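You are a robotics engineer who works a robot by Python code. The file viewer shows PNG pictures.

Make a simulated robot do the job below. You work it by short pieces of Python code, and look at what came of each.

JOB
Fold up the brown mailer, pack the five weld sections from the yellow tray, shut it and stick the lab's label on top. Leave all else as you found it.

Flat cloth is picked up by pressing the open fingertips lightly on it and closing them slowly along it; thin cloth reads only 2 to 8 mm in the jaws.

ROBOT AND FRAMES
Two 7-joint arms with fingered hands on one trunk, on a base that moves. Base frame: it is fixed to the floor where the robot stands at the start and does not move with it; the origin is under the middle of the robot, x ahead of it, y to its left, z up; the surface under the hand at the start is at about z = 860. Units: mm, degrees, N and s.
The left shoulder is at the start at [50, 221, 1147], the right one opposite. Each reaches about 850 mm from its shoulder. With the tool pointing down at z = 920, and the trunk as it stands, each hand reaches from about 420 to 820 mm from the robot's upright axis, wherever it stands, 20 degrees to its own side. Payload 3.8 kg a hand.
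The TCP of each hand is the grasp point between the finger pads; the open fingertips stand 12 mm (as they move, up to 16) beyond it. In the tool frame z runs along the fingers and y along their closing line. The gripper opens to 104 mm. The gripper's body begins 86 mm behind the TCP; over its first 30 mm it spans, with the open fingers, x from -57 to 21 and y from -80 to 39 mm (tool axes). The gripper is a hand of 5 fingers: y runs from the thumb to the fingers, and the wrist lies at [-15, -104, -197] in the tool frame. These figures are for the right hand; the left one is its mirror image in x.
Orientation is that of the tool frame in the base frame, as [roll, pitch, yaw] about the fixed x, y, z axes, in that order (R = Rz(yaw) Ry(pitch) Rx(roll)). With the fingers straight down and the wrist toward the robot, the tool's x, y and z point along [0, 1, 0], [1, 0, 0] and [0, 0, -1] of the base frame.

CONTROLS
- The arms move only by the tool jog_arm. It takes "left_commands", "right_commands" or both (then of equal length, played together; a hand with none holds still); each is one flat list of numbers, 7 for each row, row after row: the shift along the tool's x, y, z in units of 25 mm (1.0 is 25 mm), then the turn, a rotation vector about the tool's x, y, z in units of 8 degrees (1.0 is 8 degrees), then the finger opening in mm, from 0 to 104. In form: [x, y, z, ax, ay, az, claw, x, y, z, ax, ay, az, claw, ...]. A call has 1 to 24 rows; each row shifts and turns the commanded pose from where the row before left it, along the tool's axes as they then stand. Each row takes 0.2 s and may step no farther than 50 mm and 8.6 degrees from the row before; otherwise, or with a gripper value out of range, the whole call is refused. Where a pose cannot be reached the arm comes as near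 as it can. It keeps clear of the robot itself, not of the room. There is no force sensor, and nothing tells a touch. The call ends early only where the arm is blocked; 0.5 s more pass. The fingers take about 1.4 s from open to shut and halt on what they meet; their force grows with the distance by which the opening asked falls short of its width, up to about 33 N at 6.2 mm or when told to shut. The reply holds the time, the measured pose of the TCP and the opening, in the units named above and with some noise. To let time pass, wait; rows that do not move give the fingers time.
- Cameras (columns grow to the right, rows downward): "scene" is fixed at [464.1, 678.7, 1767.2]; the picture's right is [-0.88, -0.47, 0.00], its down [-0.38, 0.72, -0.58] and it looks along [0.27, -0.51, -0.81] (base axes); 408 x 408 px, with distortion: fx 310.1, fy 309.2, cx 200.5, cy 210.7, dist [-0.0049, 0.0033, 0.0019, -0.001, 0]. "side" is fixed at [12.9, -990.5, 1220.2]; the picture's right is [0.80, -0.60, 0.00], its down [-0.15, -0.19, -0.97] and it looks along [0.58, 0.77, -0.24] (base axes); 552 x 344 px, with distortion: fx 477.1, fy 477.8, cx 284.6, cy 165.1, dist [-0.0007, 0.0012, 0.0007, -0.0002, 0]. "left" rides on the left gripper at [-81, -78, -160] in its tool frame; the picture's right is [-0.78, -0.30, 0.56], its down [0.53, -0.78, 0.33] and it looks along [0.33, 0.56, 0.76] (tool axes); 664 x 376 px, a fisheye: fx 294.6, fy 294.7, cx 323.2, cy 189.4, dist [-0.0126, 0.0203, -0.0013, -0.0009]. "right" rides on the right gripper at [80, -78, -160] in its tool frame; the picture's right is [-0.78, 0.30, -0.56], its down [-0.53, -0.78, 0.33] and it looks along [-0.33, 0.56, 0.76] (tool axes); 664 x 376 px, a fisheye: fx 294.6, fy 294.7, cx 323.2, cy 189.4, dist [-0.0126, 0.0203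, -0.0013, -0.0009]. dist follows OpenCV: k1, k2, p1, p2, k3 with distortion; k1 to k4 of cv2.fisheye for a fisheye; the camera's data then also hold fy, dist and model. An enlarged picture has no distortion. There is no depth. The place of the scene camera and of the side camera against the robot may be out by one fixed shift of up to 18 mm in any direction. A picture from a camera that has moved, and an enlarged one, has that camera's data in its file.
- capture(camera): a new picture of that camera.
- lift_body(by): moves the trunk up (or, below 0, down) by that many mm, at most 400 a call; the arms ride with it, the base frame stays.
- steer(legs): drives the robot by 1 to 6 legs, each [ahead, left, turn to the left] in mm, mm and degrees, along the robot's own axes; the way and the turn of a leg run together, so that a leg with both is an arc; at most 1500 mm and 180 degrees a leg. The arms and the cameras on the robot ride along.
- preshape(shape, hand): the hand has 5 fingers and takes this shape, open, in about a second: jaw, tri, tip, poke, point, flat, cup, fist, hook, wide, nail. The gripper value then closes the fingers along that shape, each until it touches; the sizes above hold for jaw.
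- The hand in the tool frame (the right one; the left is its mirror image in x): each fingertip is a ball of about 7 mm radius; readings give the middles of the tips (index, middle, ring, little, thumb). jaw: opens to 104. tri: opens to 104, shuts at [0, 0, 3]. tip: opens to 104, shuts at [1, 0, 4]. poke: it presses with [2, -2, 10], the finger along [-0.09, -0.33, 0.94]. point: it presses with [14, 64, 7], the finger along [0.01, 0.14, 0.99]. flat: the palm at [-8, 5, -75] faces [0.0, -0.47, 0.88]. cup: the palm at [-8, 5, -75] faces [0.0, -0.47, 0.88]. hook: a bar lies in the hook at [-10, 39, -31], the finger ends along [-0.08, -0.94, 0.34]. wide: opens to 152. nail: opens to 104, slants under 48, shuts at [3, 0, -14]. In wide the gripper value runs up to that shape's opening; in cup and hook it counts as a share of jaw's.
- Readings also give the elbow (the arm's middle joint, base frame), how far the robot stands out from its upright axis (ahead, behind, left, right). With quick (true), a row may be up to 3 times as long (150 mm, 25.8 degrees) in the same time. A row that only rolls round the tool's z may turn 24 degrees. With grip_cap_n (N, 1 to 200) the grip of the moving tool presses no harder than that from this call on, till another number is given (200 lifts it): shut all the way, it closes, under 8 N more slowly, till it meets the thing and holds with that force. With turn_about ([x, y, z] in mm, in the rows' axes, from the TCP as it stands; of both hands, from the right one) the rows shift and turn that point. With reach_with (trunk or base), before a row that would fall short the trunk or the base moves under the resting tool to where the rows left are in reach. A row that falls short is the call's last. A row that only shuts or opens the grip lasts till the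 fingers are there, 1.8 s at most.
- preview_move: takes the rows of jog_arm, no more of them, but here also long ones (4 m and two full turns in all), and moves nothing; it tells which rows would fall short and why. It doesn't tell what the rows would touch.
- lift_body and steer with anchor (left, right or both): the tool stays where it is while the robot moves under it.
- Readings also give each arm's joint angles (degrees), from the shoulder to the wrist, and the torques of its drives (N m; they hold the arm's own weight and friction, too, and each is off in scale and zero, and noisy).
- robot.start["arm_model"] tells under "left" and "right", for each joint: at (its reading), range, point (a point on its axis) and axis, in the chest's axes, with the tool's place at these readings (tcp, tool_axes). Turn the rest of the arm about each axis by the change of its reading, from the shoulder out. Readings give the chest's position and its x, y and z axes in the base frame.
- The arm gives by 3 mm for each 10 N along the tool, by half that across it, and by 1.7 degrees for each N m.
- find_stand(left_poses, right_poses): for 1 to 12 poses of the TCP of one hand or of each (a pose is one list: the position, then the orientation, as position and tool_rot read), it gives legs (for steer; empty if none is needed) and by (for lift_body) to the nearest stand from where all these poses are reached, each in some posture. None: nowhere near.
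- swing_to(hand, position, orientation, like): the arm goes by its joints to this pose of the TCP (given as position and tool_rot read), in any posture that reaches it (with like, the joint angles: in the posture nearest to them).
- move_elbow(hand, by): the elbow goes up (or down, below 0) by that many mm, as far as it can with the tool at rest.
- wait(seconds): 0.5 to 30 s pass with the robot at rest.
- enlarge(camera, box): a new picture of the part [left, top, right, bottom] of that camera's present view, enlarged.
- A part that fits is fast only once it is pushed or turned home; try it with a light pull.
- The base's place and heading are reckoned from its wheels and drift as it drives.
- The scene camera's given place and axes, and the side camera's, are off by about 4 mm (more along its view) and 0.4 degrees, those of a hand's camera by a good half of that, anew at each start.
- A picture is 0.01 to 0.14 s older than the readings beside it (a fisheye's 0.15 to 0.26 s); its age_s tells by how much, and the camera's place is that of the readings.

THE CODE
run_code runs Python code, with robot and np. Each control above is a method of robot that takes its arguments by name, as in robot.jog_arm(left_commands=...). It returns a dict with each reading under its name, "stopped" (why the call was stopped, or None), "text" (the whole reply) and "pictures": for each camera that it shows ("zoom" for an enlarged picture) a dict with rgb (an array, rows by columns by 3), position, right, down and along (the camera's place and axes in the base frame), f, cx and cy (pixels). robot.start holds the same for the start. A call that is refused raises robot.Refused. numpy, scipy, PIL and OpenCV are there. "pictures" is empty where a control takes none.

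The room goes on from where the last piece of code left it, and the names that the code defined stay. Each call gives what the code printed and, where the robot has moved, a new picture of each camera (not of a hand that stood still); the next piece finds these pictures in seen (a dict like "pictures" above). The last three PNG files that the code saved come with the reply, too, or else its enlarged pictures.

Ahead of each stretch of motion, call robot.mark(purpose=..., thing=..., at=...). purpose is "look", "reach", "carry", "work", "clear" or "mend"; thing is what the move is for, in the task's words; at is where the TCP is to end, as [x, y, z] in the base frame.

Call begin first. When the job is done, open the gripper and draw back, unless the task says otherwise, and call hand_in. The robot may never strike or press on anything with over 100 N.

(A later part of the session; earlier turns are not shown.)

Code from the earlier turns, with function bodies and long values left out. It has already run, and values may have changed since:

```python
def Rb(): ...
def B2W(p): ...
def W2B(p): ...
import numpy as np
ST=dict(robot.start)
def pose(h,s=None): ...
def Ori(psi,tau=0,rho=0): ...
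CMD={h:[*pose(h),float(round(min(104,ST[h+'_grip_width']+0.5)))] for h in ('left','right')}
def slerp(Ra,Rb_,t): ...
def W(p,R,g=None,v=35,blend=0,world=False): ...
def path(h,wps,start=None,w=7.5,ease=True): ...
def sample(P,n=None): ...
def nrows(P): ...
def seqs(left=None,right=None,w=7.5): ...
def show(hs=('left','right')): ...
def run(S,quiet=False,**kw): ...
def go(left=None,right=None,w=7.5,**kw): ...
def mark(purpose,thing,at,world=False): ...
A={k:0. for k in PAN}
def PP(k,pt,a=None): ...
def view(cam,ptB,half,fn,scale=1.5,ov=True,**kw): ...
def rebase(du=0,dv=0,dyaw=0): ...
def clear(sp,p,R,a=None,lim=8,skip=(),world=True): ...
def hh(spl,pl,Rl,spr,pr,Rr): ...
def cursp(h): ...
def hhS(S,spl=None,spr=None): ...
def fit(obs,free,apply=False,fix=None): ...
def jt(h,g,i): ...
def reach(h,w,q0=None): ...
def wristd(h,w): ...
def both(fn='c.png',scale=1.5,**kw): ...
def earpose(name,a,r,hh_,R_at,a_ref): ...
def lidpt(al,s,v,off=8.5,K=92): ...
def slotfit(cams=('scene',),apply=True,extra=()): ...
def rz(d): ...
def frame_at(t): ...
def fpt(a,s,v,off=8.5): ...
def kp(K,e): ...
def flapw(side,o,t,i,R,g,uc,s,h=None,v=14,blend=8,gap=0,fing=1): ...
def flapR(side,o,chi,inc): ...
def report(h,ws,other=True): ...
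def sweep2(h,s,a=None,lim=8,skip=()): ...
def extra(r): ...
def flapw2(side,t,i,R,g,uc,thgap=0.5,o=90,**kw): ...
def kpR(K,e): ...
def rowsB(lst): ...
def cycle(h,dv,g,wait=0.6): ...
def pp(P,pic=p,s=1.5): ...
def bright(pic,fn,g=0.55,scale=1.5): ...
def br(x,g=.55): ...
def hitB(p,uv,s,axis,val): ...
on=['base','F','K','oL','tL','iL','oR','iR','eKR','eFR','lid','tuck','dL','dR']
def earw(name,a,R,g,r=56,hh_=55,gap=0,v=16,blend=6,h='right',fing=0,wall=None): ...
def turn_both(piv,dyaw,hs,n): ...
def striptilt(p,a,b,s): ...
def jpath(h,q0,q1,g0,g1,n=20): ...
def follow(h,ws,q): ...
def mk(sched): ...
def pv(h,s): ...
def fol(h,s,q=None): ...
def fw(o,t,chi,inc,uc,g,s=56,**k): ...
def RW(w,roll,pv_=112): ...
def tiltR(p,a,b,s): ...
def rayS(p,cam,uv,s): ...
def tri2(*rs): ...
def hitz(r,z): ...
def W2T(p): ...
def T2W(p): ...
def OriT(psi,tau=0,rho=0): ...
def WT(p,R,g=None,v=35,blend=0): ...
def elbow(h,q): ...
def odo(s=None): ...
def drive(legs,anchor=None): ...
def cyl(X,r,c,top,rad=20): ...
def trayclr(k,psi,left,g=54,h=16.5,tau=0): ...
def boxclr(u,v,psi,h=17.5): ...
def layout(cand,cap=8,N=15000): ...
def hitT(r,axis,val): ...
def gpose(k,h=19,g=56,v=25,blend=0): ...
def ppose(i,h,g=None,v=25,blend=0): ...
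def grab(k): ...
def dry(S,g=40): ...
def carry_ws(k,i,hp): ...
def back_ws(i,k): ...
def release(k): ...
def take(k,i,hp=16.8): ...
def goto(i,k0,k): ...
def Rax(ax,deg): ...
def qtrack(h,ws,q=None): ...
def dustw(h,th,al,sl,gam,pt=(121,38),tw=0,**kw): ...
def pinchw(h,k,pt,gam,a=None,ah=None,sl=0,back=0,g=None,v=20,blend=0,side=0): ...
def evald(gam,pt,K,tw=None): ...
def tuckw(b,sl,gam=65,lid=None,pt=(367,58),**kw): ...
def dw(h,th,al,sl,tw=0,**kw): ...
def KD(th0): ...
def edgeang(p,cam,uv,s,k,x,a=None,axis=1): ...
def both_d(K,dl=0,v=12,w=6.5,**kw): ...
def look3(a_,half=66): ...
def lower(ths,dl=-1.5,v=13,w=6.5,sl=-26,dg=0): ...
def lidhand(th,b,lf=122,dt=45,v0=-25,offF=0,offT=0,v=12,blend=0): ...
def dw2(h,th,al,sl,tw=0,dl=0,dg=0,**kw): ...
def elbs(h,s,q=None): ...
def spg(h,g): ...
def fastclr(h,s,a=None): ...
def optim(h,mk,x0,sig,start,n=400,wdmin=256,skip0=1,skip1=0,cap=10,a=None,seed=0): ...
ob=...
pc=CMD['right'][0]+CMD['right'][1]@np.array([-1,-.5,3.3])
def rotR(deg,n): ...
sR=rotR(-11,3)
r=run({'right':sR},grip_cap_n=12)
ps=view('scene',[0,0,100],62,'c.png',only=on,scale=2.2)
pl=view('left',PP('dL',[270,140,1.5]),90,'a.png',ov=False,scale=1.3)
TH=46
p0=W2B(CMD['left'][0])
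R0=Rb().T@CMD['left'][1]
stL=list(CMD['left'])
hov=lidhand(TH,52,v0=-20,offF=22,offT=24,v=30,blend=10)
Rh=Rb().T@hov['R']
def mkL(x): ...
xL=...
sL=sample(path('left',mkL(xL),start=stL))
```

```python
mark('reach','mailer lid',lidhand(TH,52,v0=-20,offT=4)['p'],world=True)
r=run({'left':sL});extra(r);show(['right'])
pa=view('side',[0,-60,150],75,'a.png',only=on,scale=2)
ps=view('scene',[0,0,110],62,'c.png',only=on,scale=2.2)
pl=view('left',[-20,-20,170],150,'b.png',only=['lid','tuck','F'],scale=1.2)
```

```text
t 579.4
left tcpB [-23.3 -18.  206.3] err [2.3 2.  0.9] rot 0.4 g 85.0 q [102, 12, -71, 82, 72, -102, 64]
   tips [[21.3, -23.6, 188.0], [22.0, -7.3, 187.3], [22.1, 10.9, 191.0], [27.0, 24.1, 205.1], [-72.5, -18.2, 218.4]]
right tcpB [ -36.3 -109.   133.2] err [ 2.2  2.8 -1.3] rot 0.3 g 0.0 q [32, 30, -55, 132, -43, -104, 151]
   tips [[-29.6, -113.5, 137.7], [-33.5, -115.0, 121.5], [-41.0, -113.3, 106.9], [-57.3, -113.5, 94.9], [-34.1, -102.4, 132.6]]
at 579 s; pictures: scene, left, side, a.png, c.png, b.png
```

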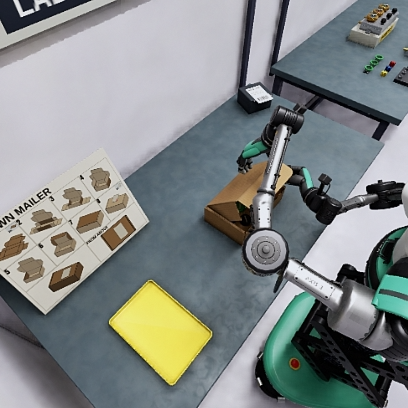

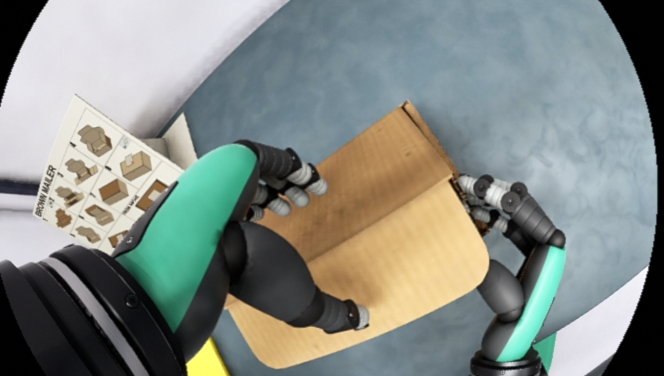

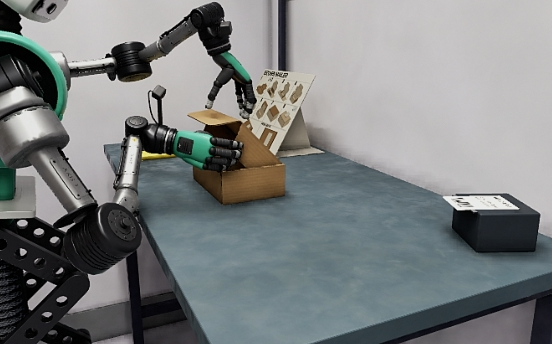

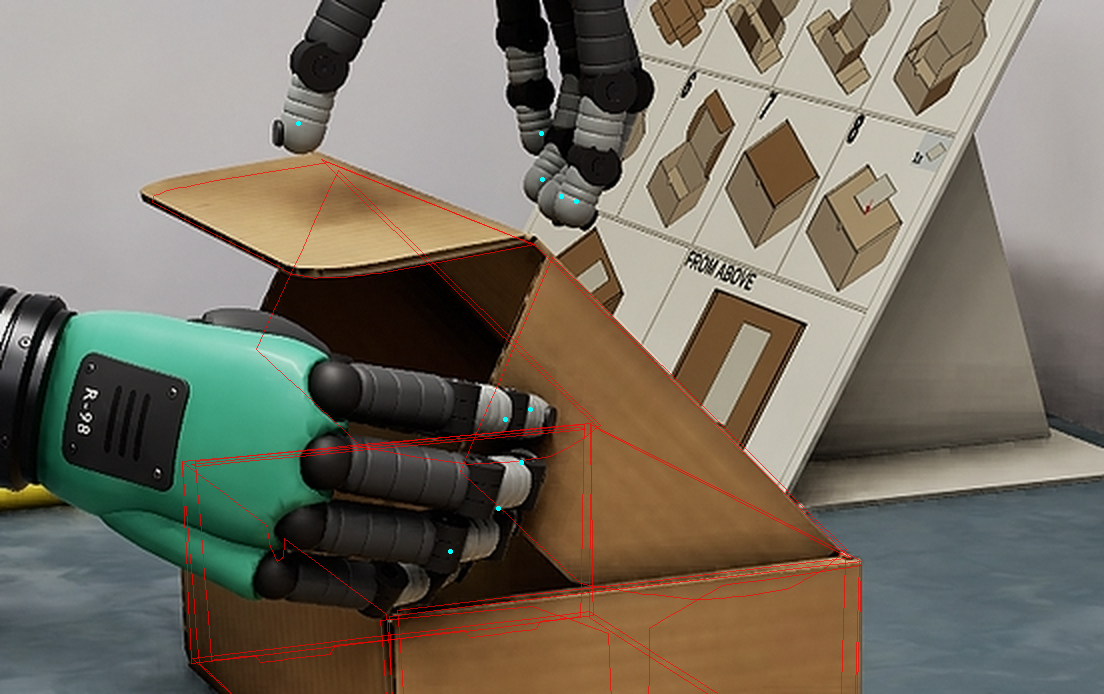

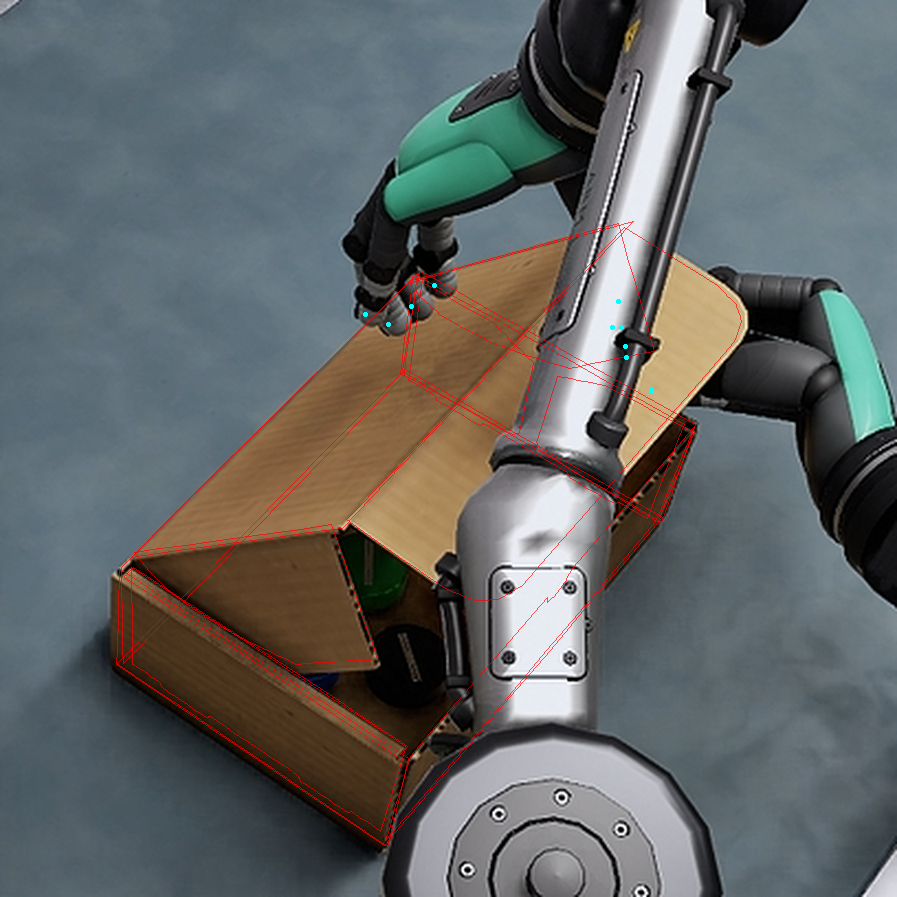

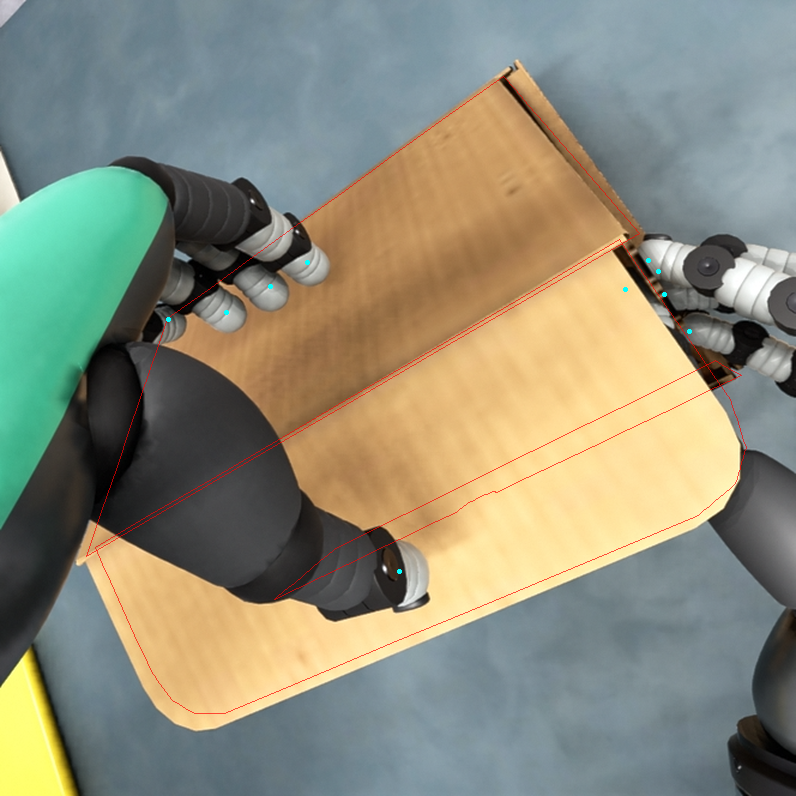

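```python
land=lidhand(TH-.5,54,v0=-20,offF=0,offT=0,v=9)
r=go(left=[land]);extra(r)
pa=view('side',[0,-60,150],60,'a.png',only=['lid','tuck'],scale=2)
A['tuck']=55
RB=Ori(85,15,10);bs=W([95.7+3,-32,62],RB,0,v=8);print(wristd('right',bs),clear(spg('right',0),bs['p'],bs['R'],lim=6))
p0=W2B(CMD['right'][0]);R0=Rb().T@CMD['right'][1];stR=[CMD['right'][0],CMD['right'][1],22.]
R1=Rb().T@dw2('right',78,45,-4,-3)['R'];R2=Ori(35,15,12)
def mkR(x):
    return [W(p0+x[0:3],R0,22,v=12,blend=8),W(x[3:6],slerp(R0,R1,np.clip(x[6],0,1)),22,v=22,blend=20),W(x[7:10],R1,18,v=35,blend=40),W(x[10:13],R2,10,v=40,blend=40),W([122,-95,92],slerp(R2,RB,.93),0,v=40,blend=25),W([112,-36,64],RB,0,v=25,blend=6),bs]
xR=optim('right',mkR,[-24,-3,6,-52,-160,165,.2,-5,-200,200,70,-200,160],[3,3,3,6,6,6,.08,12,12,12,12,12,12],stR,n=350,cap=10,wdmin=256,skip0=2,skip1=3)
sR=sample(path('right',mkR(xR),start=stR))
print(len(sR),sweep2('right',sR,lim=10,skip=('base',)),hhS({'right':sR}),pv('right',sR[::-1][::2][::-1]));f=fol('right',sR);print(f[::4],f[-1]);print(elbs('right',sR)[::2])
```

```text
t 580.7
left tcpB [-31.1 -18.2 186.4] err [2.2 1.8 2.2] rot 0.5 g 52.1 q [100, 15, -73, 90, 69, -100, 69]
   tips [[-0.3, -23.4, 174.2], [3.3, -6.8, 174.5], [6.1, 10.3, 177.4], [9.8, 24.3, 188.1], [-60.0, -17.8, 191.7]]
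612 {'K:idx2': 4.5, 'K:idx3': 3.1, 'K:th2': 5.0, 'K:th3': 5.5, 'lid:idx2': 5.0, 'lid:idx3': 5.0, 'lid:th2': 5.9}
[-25.4, -19.51, 13.92, -40.81, -156.69, 152.33, 0.01, -13.9, -148.87, 138.88, 88.9, -125.17, 108.9] (np.float64(10.0), 259, 321, 31)
31 {'dR:mid3': (9.2, 0), 'dR:th3': (6.2, 1), 'K:idx2': (4.5, 30), 'K:idx3': (3.1, 30), 'K:th2': (5.0, 30), 'K:th3': (5.5, 30), 'lid:idx2': (5.0, 30), 'lid:idx3': (5.0, 30), 'lid:th2': (5.9, 30), 'lid:th3': (6.6, 30), 'table': (49.6, 30, 'th3')} (32.6, 'cam', 'cam', 13) right hand would fall short: row 15 (row 15: the arm is stretched; short by 12.0 mm and 1.0 degrees; another posture of the arm reaches the last pose; with reach_with the
[[30, 31, -54, 134, -43, -105, 152, 0], [28, 42, -46, 141, -30, -99, 148, 0], [32, 57, -36, 141, 3, -82, 128, 0], [42, 63, -37, 131, 28, -62, 97, 0], [55, 60, -45, 113, 54, -47, 51, 0], [66, 49, -50, 90, 86, -52, -3, 0], [76, 30, -49, 55, 103, -73, -48, 0], [88, 4, -52, 11, 104, -86, -78, 1]] [81, 13, -52, 32, 104, -83, -68, 0]
[[-98, -99, 51], [-104, -113, 56], [-113, -149, 78], [-117, -181, 107], [-117, -205, 139], [-113, -217, 163], [-107, -222, 178], [-96, -221, 188], [-75, -211, 191], [-50, -195, 192], [-24, -173, 194], [8, -137, 193], [40, -93, 207], [75, 2, 256], [76, 38, 255], [68, -8, 221]]
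at 581 s; pictures: scene, left, side, a.png
```

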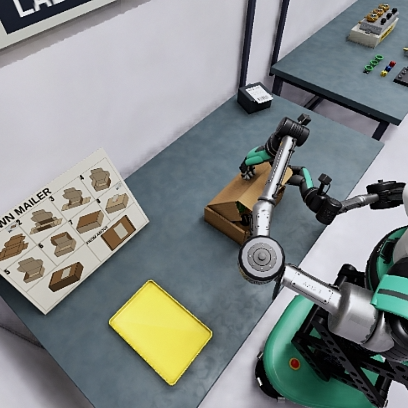

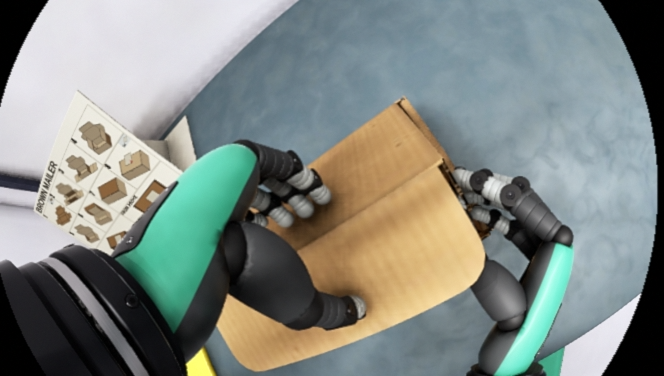

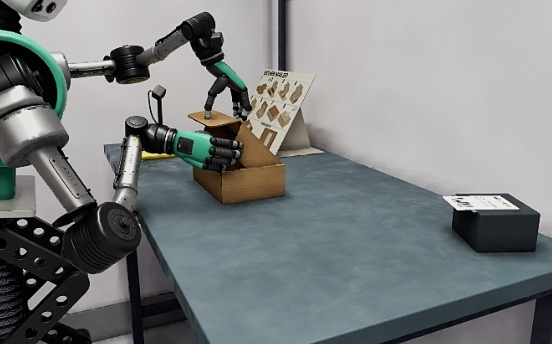

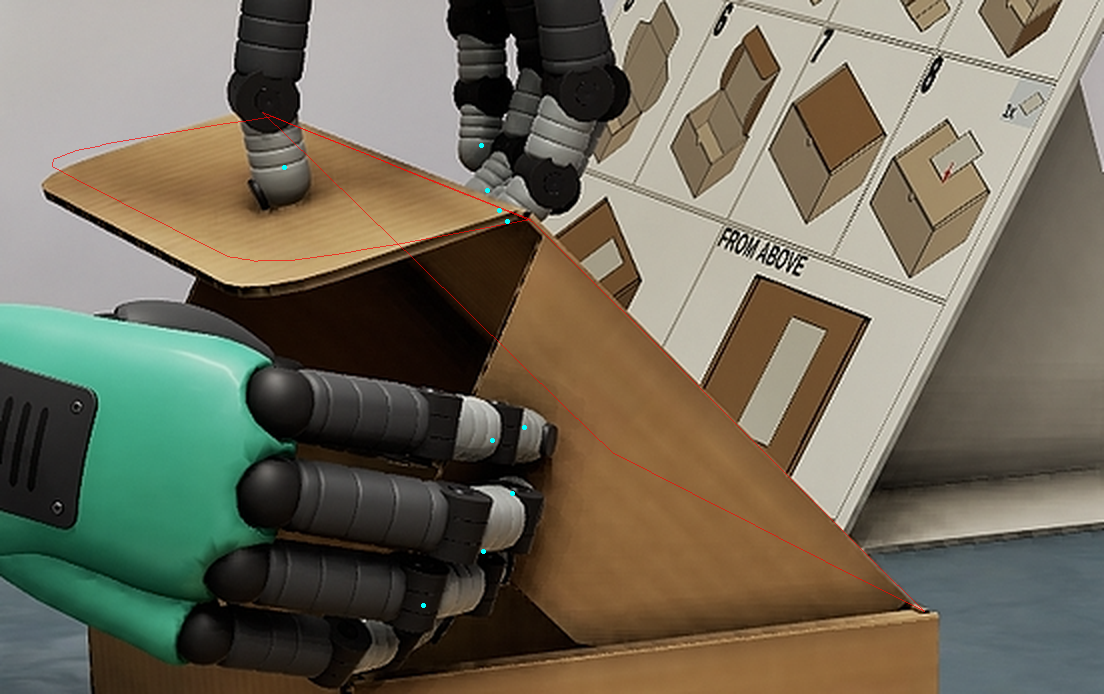

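```python
A['tuck']=61
WH=[lidhand(*k,v0=-20) for k in((45.5,54),(45,90),(43,108),(20,108))];res=[]
for psi in(60,68,76,84):
  for tau in(5,15,25):
    for rho in(10,18,26):
        for hz in(45,58):
            R=Ori(psi,tau,rho);sp=spg('right',0);X=sp[0][:,:3]@R.T+[0,0,hz];r=sp[0][:,3]
            # move along u until the first sphere touches back wall or lid
            for uu in np.arange(150,85,-1.):
                c=fastclr('right',[(B2W([uu,-30,hz]),Rb()@R,0)])
                if c<.5: break
            cc=clear(sp,np.array([uu,-30,hz]),R,lim=3.5,world=False)
            Y=X+[uu,-30,0];i=[j for j in range(len(Y)) if sp[1][j]==min(cc,key=cc.get).split(':')[1]]
            w=W([uu,-30,hz],R,0);hm=min(hh(spg('left',x['g']),x['p'],x['R'],sp,w['p'],w['R'])[0] for x in WH)
            res.append((wristd('right',w),hm,psi,tau,rho,hz,uu,cc,Y[i,1:].mean(0).round().tolist()))
for x in sorted([x for x in res if x[0]<596 and x[1]>28 and any(k.startswith('K') and v<1 for k,v in x[7].items())],key=lambda x:-x[1])[:12]: print(x)
```

```text
(594, 91.7, 68, 25, 26, 45, np.float64(99.0), {'K:th1': -0.4, 'K:th2': 0.6, 'K:th3': 1.5, 'lid:th1': -0.0, 'lid:th2': 1.0}, [-92.0, 95.0])
(591, 90.5, 68, 25, 26, 58, np.float64(99.0), {'K:th2': 0.4, 'K:th3': 1.0, 'lid:th2': 0.7}, [-65.0, 79.0])
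(587, 89.0, 76, 25, 10, 45, np.float64(102.0), {'K:th1': 0.0, 'K:th2': 1.0, 'lid:th1': 0.2, 'lid:th2': 1.2}, [-89.0, 99.0])
(582, 84.6, 68, 25, 18, 45, np.float64(104.0), {'K:th1': 0.2, 'K:th2': 1.2, 'lid:th1': 0.5, 'lid:th2': 1.5}, [-90.0, 98.0])
(576, 83.8, 68, 25, 18, 58, np.float64(101.0), {'K:th2': -0.4, 'K:th3': 1.9, 'lid:th2': -0.1}, [-64.0, 80.0])
(582, 80.6, 76, 25, 10, 58, np.float64(100.0), {'K:th2': 0.5, 'K:th3': 2.7, 'lid:th2': 0.7}, [-64.0, 81.0])
(574, 79.9, 60, 25, 26, 45, np.float64(106.0), {'K:th1': -0.1, 'K:th2': 0.9, 'lid:th1': 0.3, 'lid:th2': 1.3}, [-91.0, 95.0])
(569, 79.1, 60, 25, 26, 58, np.float64(103.0), {'K:th2': -0.5, 'K:th3': 2.0, 'lid:th2': -0.1}, [-64.0, 79.0])
(562, 77.5, 68, 25, 10, 58, np.float64(104.0), {'K:th2': -0.2, 'lid:th2': 0.0, 'lid:cam': 1.3, 'dR:cam': 0.5}, [-63.0, 81.0])
(589, 70.7, 76, 15, 10, 45, np.float64(98.0), {'K:th1': 3.2, 'K:th2': 0.2, 'K:th3': 2.2, 'lid:th1': 2.7, 'lid:th2': 0.4}, [-60.0, 73.0])
(587, 69.9, 76, 15, 10, 58, np.float64(97.0), {'K:idx3': 2.9, 'K:th2': -0.4, 'K:th3': 0.7, 'lid:th2': 0.1}, [-60.0, 86.0])
(588, 65.7, 68, 15, 18, 45, np.float64(98.0), {'K:th1': 2.5, 'K:th2': -0.1, 'K:th3': 1.0, 'lid:th1': 2.1, 'lid:th2': 0.2}, [-60.0, 73.0])
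at 581 s; pictures: none, as the robot has not moved
```

```python
RB=Ori(76,15,10);bs=W([99,-24,56],RB,0,v=7)
spLc=cursp('left');pLc=pose('left')
def optim(h,mk,x0,sig,start,n=400,wdmin=256,wdmax=604,skip0=1,skip1=0,cap=10,a=None,seed=0,other=None,hmin=45):
    rs=np.random.RandomState(seed)
    def sc(x):
        P=path(h,mk(x),start=start);s=sample(P,2*nrows(P));ss=s[skip0*2:len(s)-2*skip1]
        c=fastclr(h,ss,a);wd=[wristd(h,dict(p=p,R=R)) for p,R,g in s];L=sum(np.linalg.norm(s[i+1][0]-s[i][0]) for i in range(len(s)-1))
        hm=min(hh(*other,spg(h,g),p,R)[0] for p,R,g in s[::3]) if other else 99
        return min(c,cap)+min(0,min(wd)-wdmin)+min(0,wdmax-max(wd))*.5+min(0,hm-hmin)*.3-L*0.01-P[0]*0.05,(round(c,1),min(wd),max(wd),hm,round(L),nrows(P))
    x=np.array(x0,float);b,inf=sc(x)
    for i in range(n):
        y=x+np.array(sig)*rs.randn(len(x))*(rs.rand(len(x))<.4)*(1-.7*i/n);v,j=sc(y)
        if v>b: x,b,inf=y,v,j
    print(x.round(2).tolist(),inf);return x
R2=Ori(35,18,14)
def mkR(x):
    return [W(p0+x[0:3],R0,22,v=12,blend=8),W(x[3:6],slerp(R0,R1,np.clip(x[6],0,1)),22,v=22,blend=20),W(x[7:10],R1,18,v=35,blend=40),W(x[10:13],R2,10,v=40,blend=40),W(x[13:16],slerp(R2,RB,.85),0,v=40,blend=25),W([111,-40,62],RB,0,v=25,blend=6),bs]
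xR=optim('right',mkR,[-25,-10,4,-45,-160,145,.05,-14,-175,140,85,-165,110,122,-100,85],[3,3,3,6,6,6,.08,12,12,12,12,12,12,5,10,8],stR,n=260,cap=11,wdmin=257,skip0=2,skip1=3,other=(spLc,*pLc))
sR=sample(path('right',mkR(xR),start=stR))
print(len(sR),sweep2('right',sR,lim=10,skip=('base',)),hhS({'right':sR}),pv('right',sR[:14]),pv('right',sR[::-1][::2][::-1]));f=fol('right',sR);print(f[::4],f[-1]);print(elbs('right',sR)[::2])
```

```text
[-33.19, -17.25, 3.77, -55.04, -153.17, 146.14, -0.13, 9.99, -152.85, 126.65, 74.27, -160.92, 105.1, 117.62, -106.82, 83.08] (np.float64(11.0), 262, 599, 46.8, 349, 31)
31 {'tuck:th1': (9.3, 0), 'dR:idx3': (9.3, 0), 'dR:mid3': (8.5, 0), 'dR:th3': (7.8, 1), 'K:th2': (1.7, 30), 'K:th3': (2.8, 30), 'lid:th2': (2.4, 30), 'K:idx2': (7.7, 30), 'K:idx3': (4.9, 30), 'lid:th3': (7.2, 30), 'lid:idx2': (8.9, 30), 'lid:idx3': (9.4, 30), 'table': (43.6, 30, 'th3')} (42.1, 'cam', 'cam', 11) every row is in reach every row is in reach
[[30, 31, -55, 134, -43, -105, 152, 0], [27, 42, -48, 141, -33, -100, 150, 0], [33, 56, -38, 139, 0, -81, 130, 0], [42, 65, -39, 128, 26, -57, 99, 0], [54, 66, -47, 113, 58, -40, 50, 0], [64, 54, -51, 91, 93, -47, -9, 0], [76, 30, -52, 54, 106, -72, -51, 0], [77, 20, -54, 46, 105, -73, -57, 0]] [76, 20, -55, 49, 105, -72, -55, 0]
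[[-98, -99, 51], [-109, -113, 54], [-117, -149, 75], [-117, -181, 106], [-113, -202, 136], [-115, -219, 166], [-112, -226, 185], [-106, -228, 195], [-96, -227, 206], [-74, -216, 206], [-42, -191, 197], [-4, -153, 195], [40, -92, 206], [57, -48, 208], [56, -43, 203], [55, -43, 198]]
at 581 s; pictures: scene, side
```

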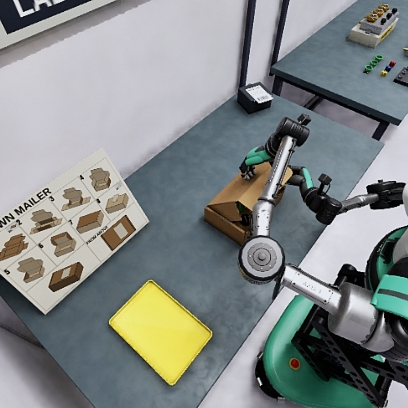

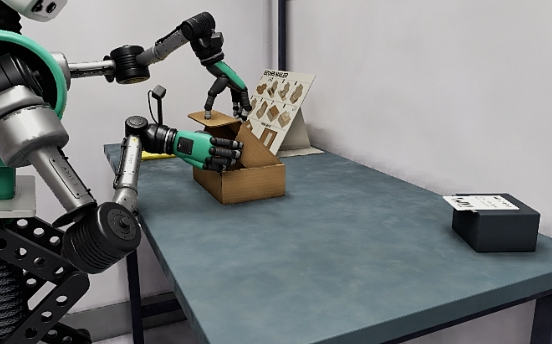

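```python
mark('clear','mailer right dust flap',mkR(xR)[0]['p'],world=True)
st0=(stR[0],stR[1],22.);w1=mkR(xR)[0];wm=W(p0+np.array([-20,-6,2.]),R0,22,v=10)
r=run({'right':[st0,st0,st0]+sample(path('right',[wm],start=stR))},grip_cap_n=200);extra(r);show(['left'])
pa=view('side',[0,-60,130],70,'a.png',only=on,scale=2)
ps=view('scene',[0,0,110],62,'c.png',only=on,scale=2.2)
```

```text
t 584.6
right tcpB [ -55.4 -114.8  136.3] err [ 3.   2.9 -0.2] rot 0.3 g 18.0 q [24, 28, -51, 136, -48, -102, 147]
   tips [[-47.2, -131.1, 140.1], [-51.0, -131.6, 123.6], [-58.2, -132.4, 107.5], [-73.4, -135.3, 95.6], [-55.6, -96.0, 136.2]]
left tcpB [-30.2 -18.  185.3] err [3.1 2.  1.1] rot 0.4 g 57.2 q [100, 15, -73, 90, 69, -100, 69]
   tips [[3.6, -24.7, 172.6], [4.9, -6.8, 171.9], [0.3, 10.2, 177.3], [5.7, 24.3, 187.8], [-65.4, -18.2, 191.5]]
at 585 s; pictures: scene, right, left, side, a.png, c.png
```

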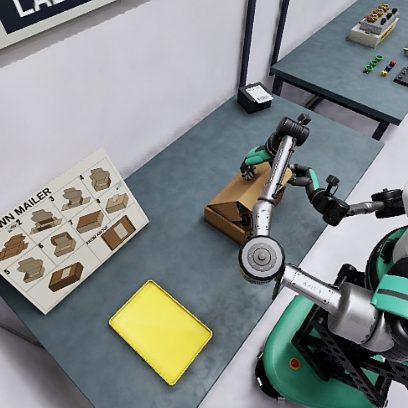

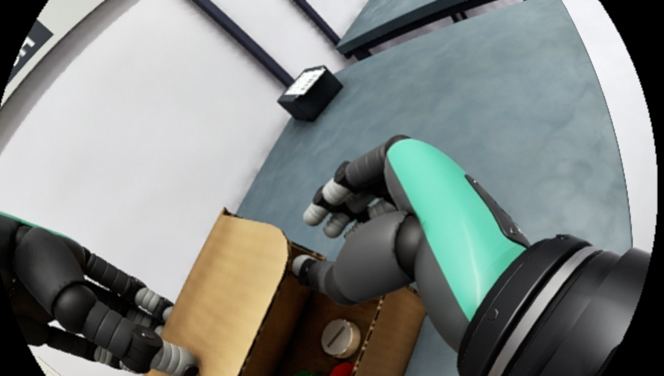

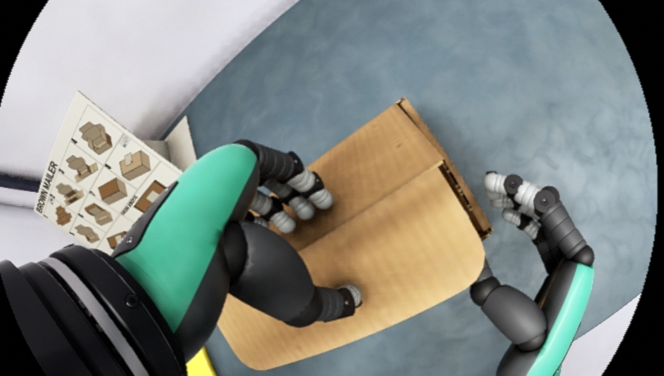

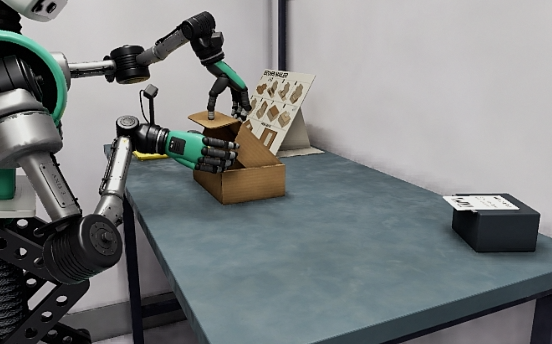

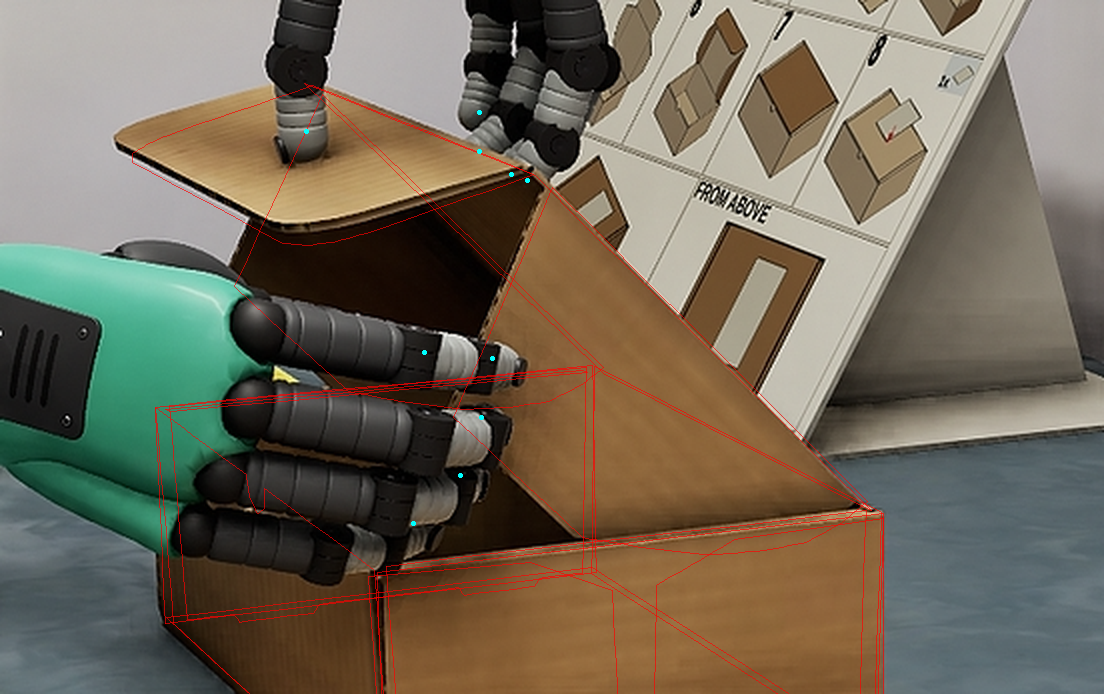

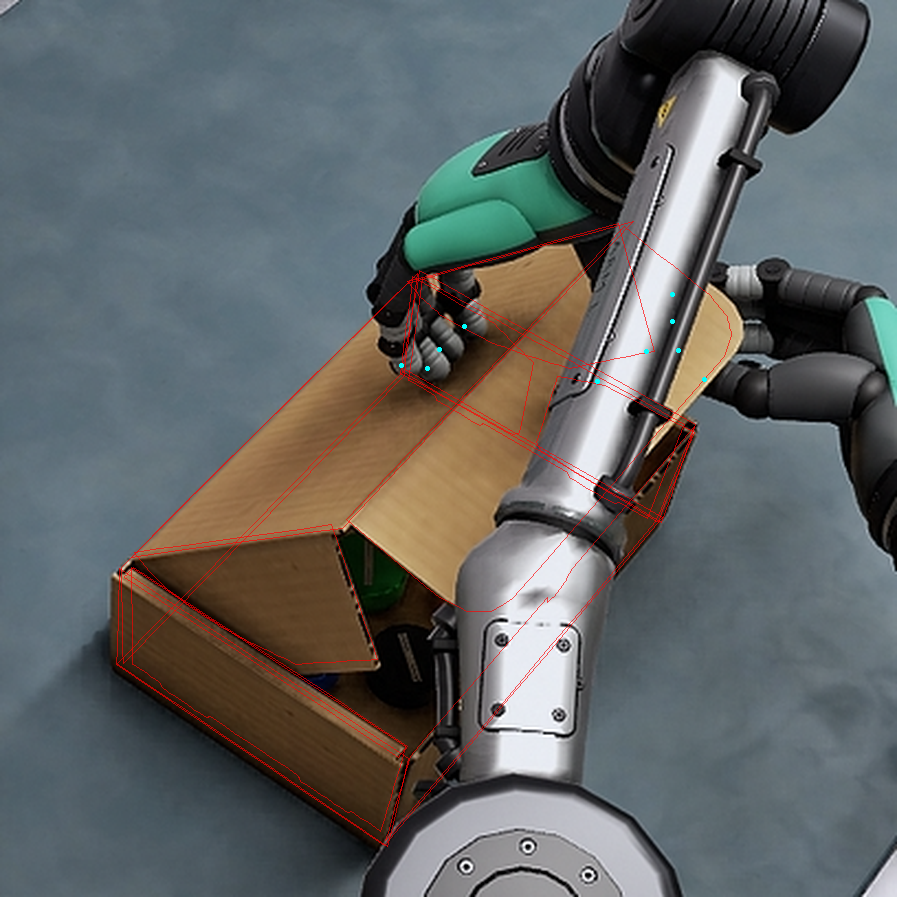

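```python
A['tuck']=58
ws=mkR(xR);ws[0]['b']=12
sR=seqs(right=ws)['right'];print(len(sR),sweep2('right',sR,lim=9,skip=('base',)),hhS({'right':sR}),pv('right',sR[:14]),pv('right',sR[::-1][::2][::-1]))
mark('reach','mailer back wall',bs['p'],world=True)
r=run({'right':sR});extra(r);show(['left']);print(W2T(ST['right_elbow']).round())
pa=view('side',[20,-60,110],75,'a.png',only=on,scale=2)
ps=view('scene',[40,-20,100],50,'c.png',only=on,scale=2.2)
pr=view('right',[85,-40,70],110,'b.png',only=['K','lid'],scale=1.2)
```

```text
29 {'K:th2': (1.7, 28), 'K:th3': (2.8, 28), 'lid:th2': (2.4, 28), 'K:idx3': (4.9, 28), 'lid:th3': (7.2, 28), 'K:idx2': (7.7, 28), 'lid:idx2': (8.9, 28), 'table': (43.6, 28, 'th3')} (42.0, 'cam', 'cam', 10) every row is in reach every row is in reach
t 591.3
right tcpB [101.5 -22.3  53.4] err [ 2.5  1.7 -2.6] rot 0.4 g 0.0 q [74, 17, -46, 48, 96, -75, -55]
   tips [[95.5, -16.9, 51.6], [113.0, -20.2, 49.6], [129.0, -25.3, 49.4], [144.2, -30.3, 58.7], [104.4, -20.0, 54.0]]
left tcpB [-30.4 -18.1 184.9] err [2.9 1.9 0.7] rot 0.4 g 61.2 q [100, 15, -73, 90, 69, -100, 69]
   tips [[5.4, -23.2, 172.5], [4.1, -7.0, 172.1], [0.1, 10.2, 176.9], [5.5, 24.2, 187.5], [-68.4, -17.6, 192.2]]
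[ 54. -32. 188.]
at 592 s; pictures: scene, right, left, side, a.png, c.png, b.png
```

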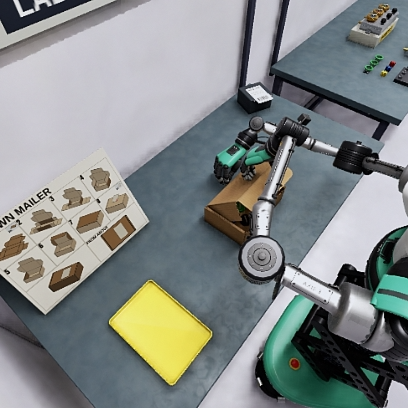

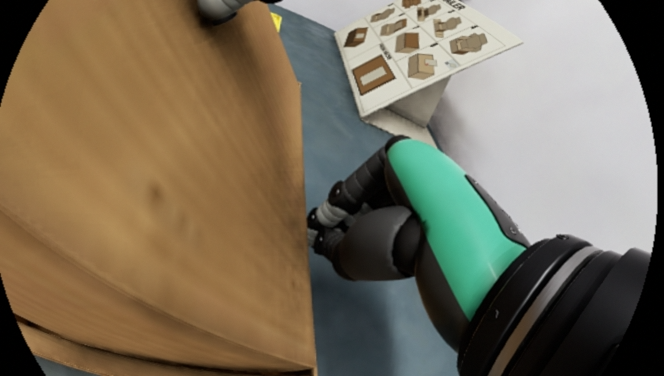

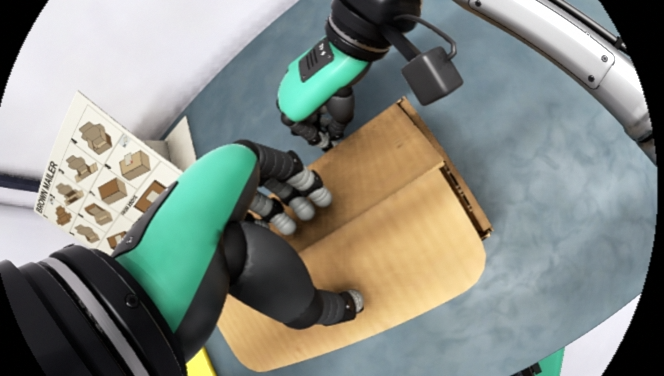

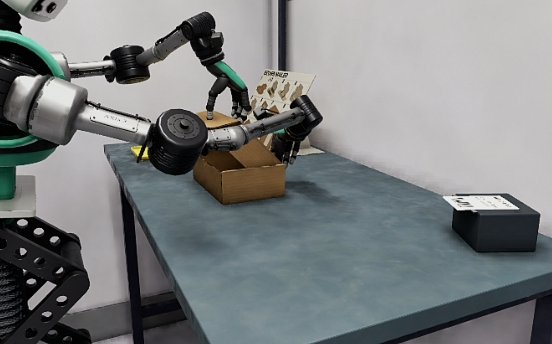

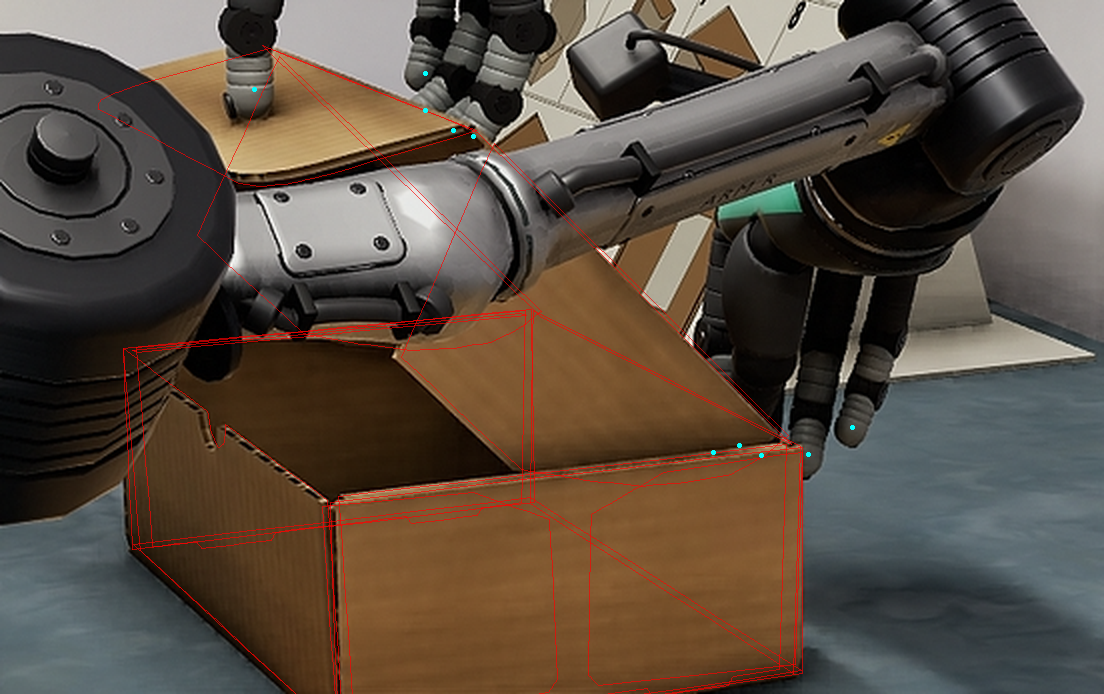

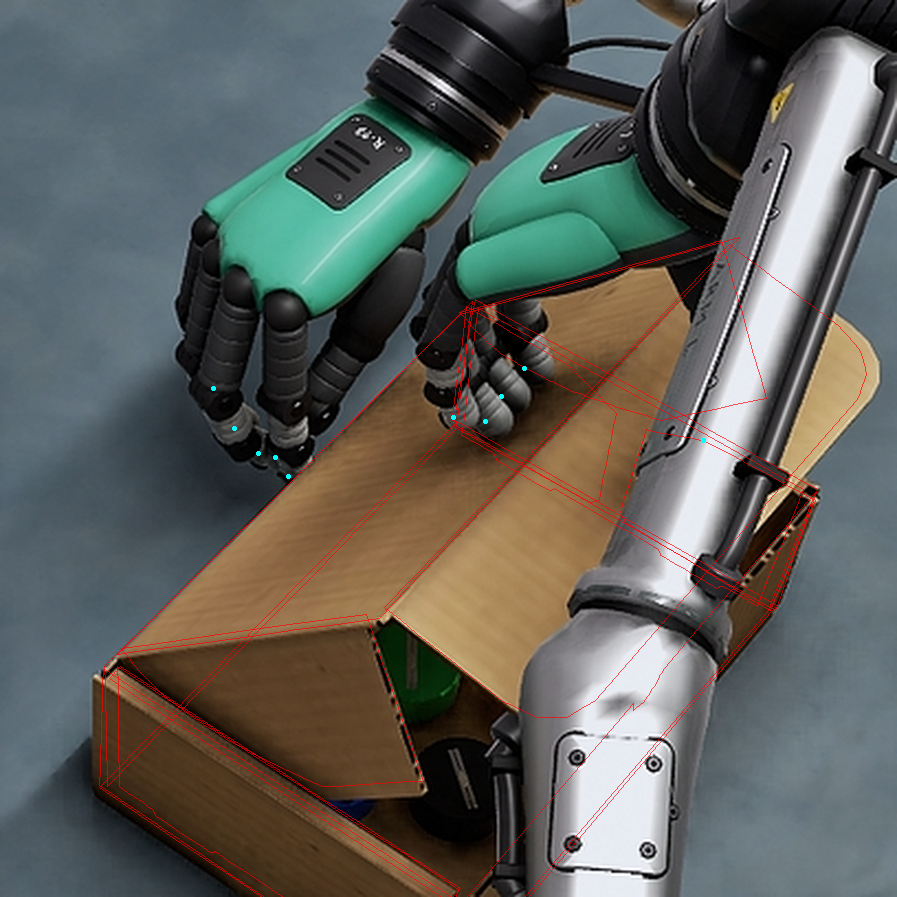

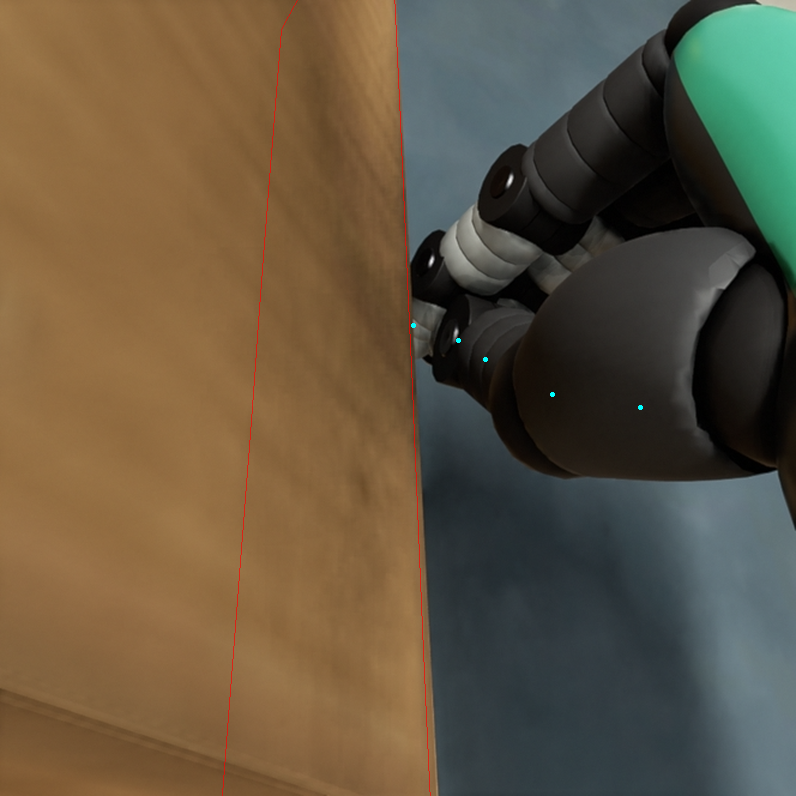

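```python
GL=CMD['left'][2];print(GL)
from scipy.optimize import brentq
def lidh2(th,b,dt=45,v0=-20,offF=0,offT=0,v=9,g=None):
    g=g or GL
    lf=brentq(lambda l:lidhand(th,b,lf=l,dt=dt,v0=v0,offF=offF,offT=offT)['g']-g,40,150)
    w=lidhand(th,b,lf=lf,dt=dt,v0=v0,offF=offF,offT=offT,v=v);w['g']=g;w['lf']=lf;return w
wsT=[lidh2(45,68,offT=1),lidh2(44,82),lidh2(43,96),lidh2(41,109)]
print([(round(w['lf']),round(w['tau'])) for w in wsT]);report('left',wsT)
sLt=seqs(left=wsT,w=5)['left'];n=len(sLt);pr_=CMD['right'];d=Rb()@np.array([-4.5,0,1.])
sRt=[(pr_[0]+d*min(1,(i+1)/2),pr_[1],0.) for i in range(n)]
print(n,pv('left',sLt),hhS({'left':sLt,'right':sRt}))
mark('work','mailer tuck flap',wsT[-1]['p'],world=True)
r=run({'left':sLt,'right':sRt});extra(r)
A.update(lid=51,tuck=107)
pa=view('side',[-20,-60,110],60,'a.png',only=on,scale=2)
ps=view('scene',[0,0,100],56,'c.png',only=on,scale=2.2)
pl=view('left',[-50,-50,120],130,'b.png',only=['lid','tuck','F'],scale=1.2)
```

```text
62.0036431997857
[(119, -7), (113, -1), (104, 3), (93, 4)]
[47, 68, 88, 88] [-33. -20. 177.] {'lid:idx3': 0.2, 'lid:mid3': -0.2, 'lid:ring3': 3.5, 'tuck:th3': 1.1} table 99 wd 456 61.3
[48, 82, 88, 88] [-31. -20. 167.] {'lid:idx3': 0.2, 'lid:mid3': -0.2, 'lid:ring3': 3.4, 'tuck:th3': 0.1} table 99 wd 436 60.9
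[49, 96, 88, 88] [-26. -20. 158.] {'lid:idx3': 0.2, 'lid:mid3': -0.2, 'lid:ring3': 3.3, 'tuck:th3': 0.1} table 99 wd 428 60.5
[51, 109, 88, 88] [-21. -20. 147.] {'lid:idx3': 0.2, 'lid:mid3': -0.2, 'lid:ring3': 3.3, 'tuck:th3': 0.1} table 99 wd 426 60.0
7 every row is in reach (57.9, 'idx2', 'palm', 6)
t 594.9
left tcpB [-20.4 -18.7 148.6] err [0.4 1.3 1.6] rot 0.7 g 61.8 q [97, 20, -80, 105, 50, -92, 78]
   tips [[17.4, -24.1, 147.7], [17.7, -7.9, 146.8], [19.0, 8.8, 151.6], [19.4, 23.1, 164.4], [-60.6, -17.6, 142.7]]
right tcpB [ 97.  -21.6  55.1] err [ 2.5  2.4 -1.9] rot 0.4 g 0.0 q [73, 18, -46, 50, 96, -75, -53]
   tips [[89.7, -17.7, 53.3], [106.8, -19.4, 50.9], [124.4, -25.4, 51.1], [139.7, -29.8, 60.4], [99.4, -12.8, 59.3]]
at 596 s; pictures: scene, right, left, side, a.png, c.png, b.png
```

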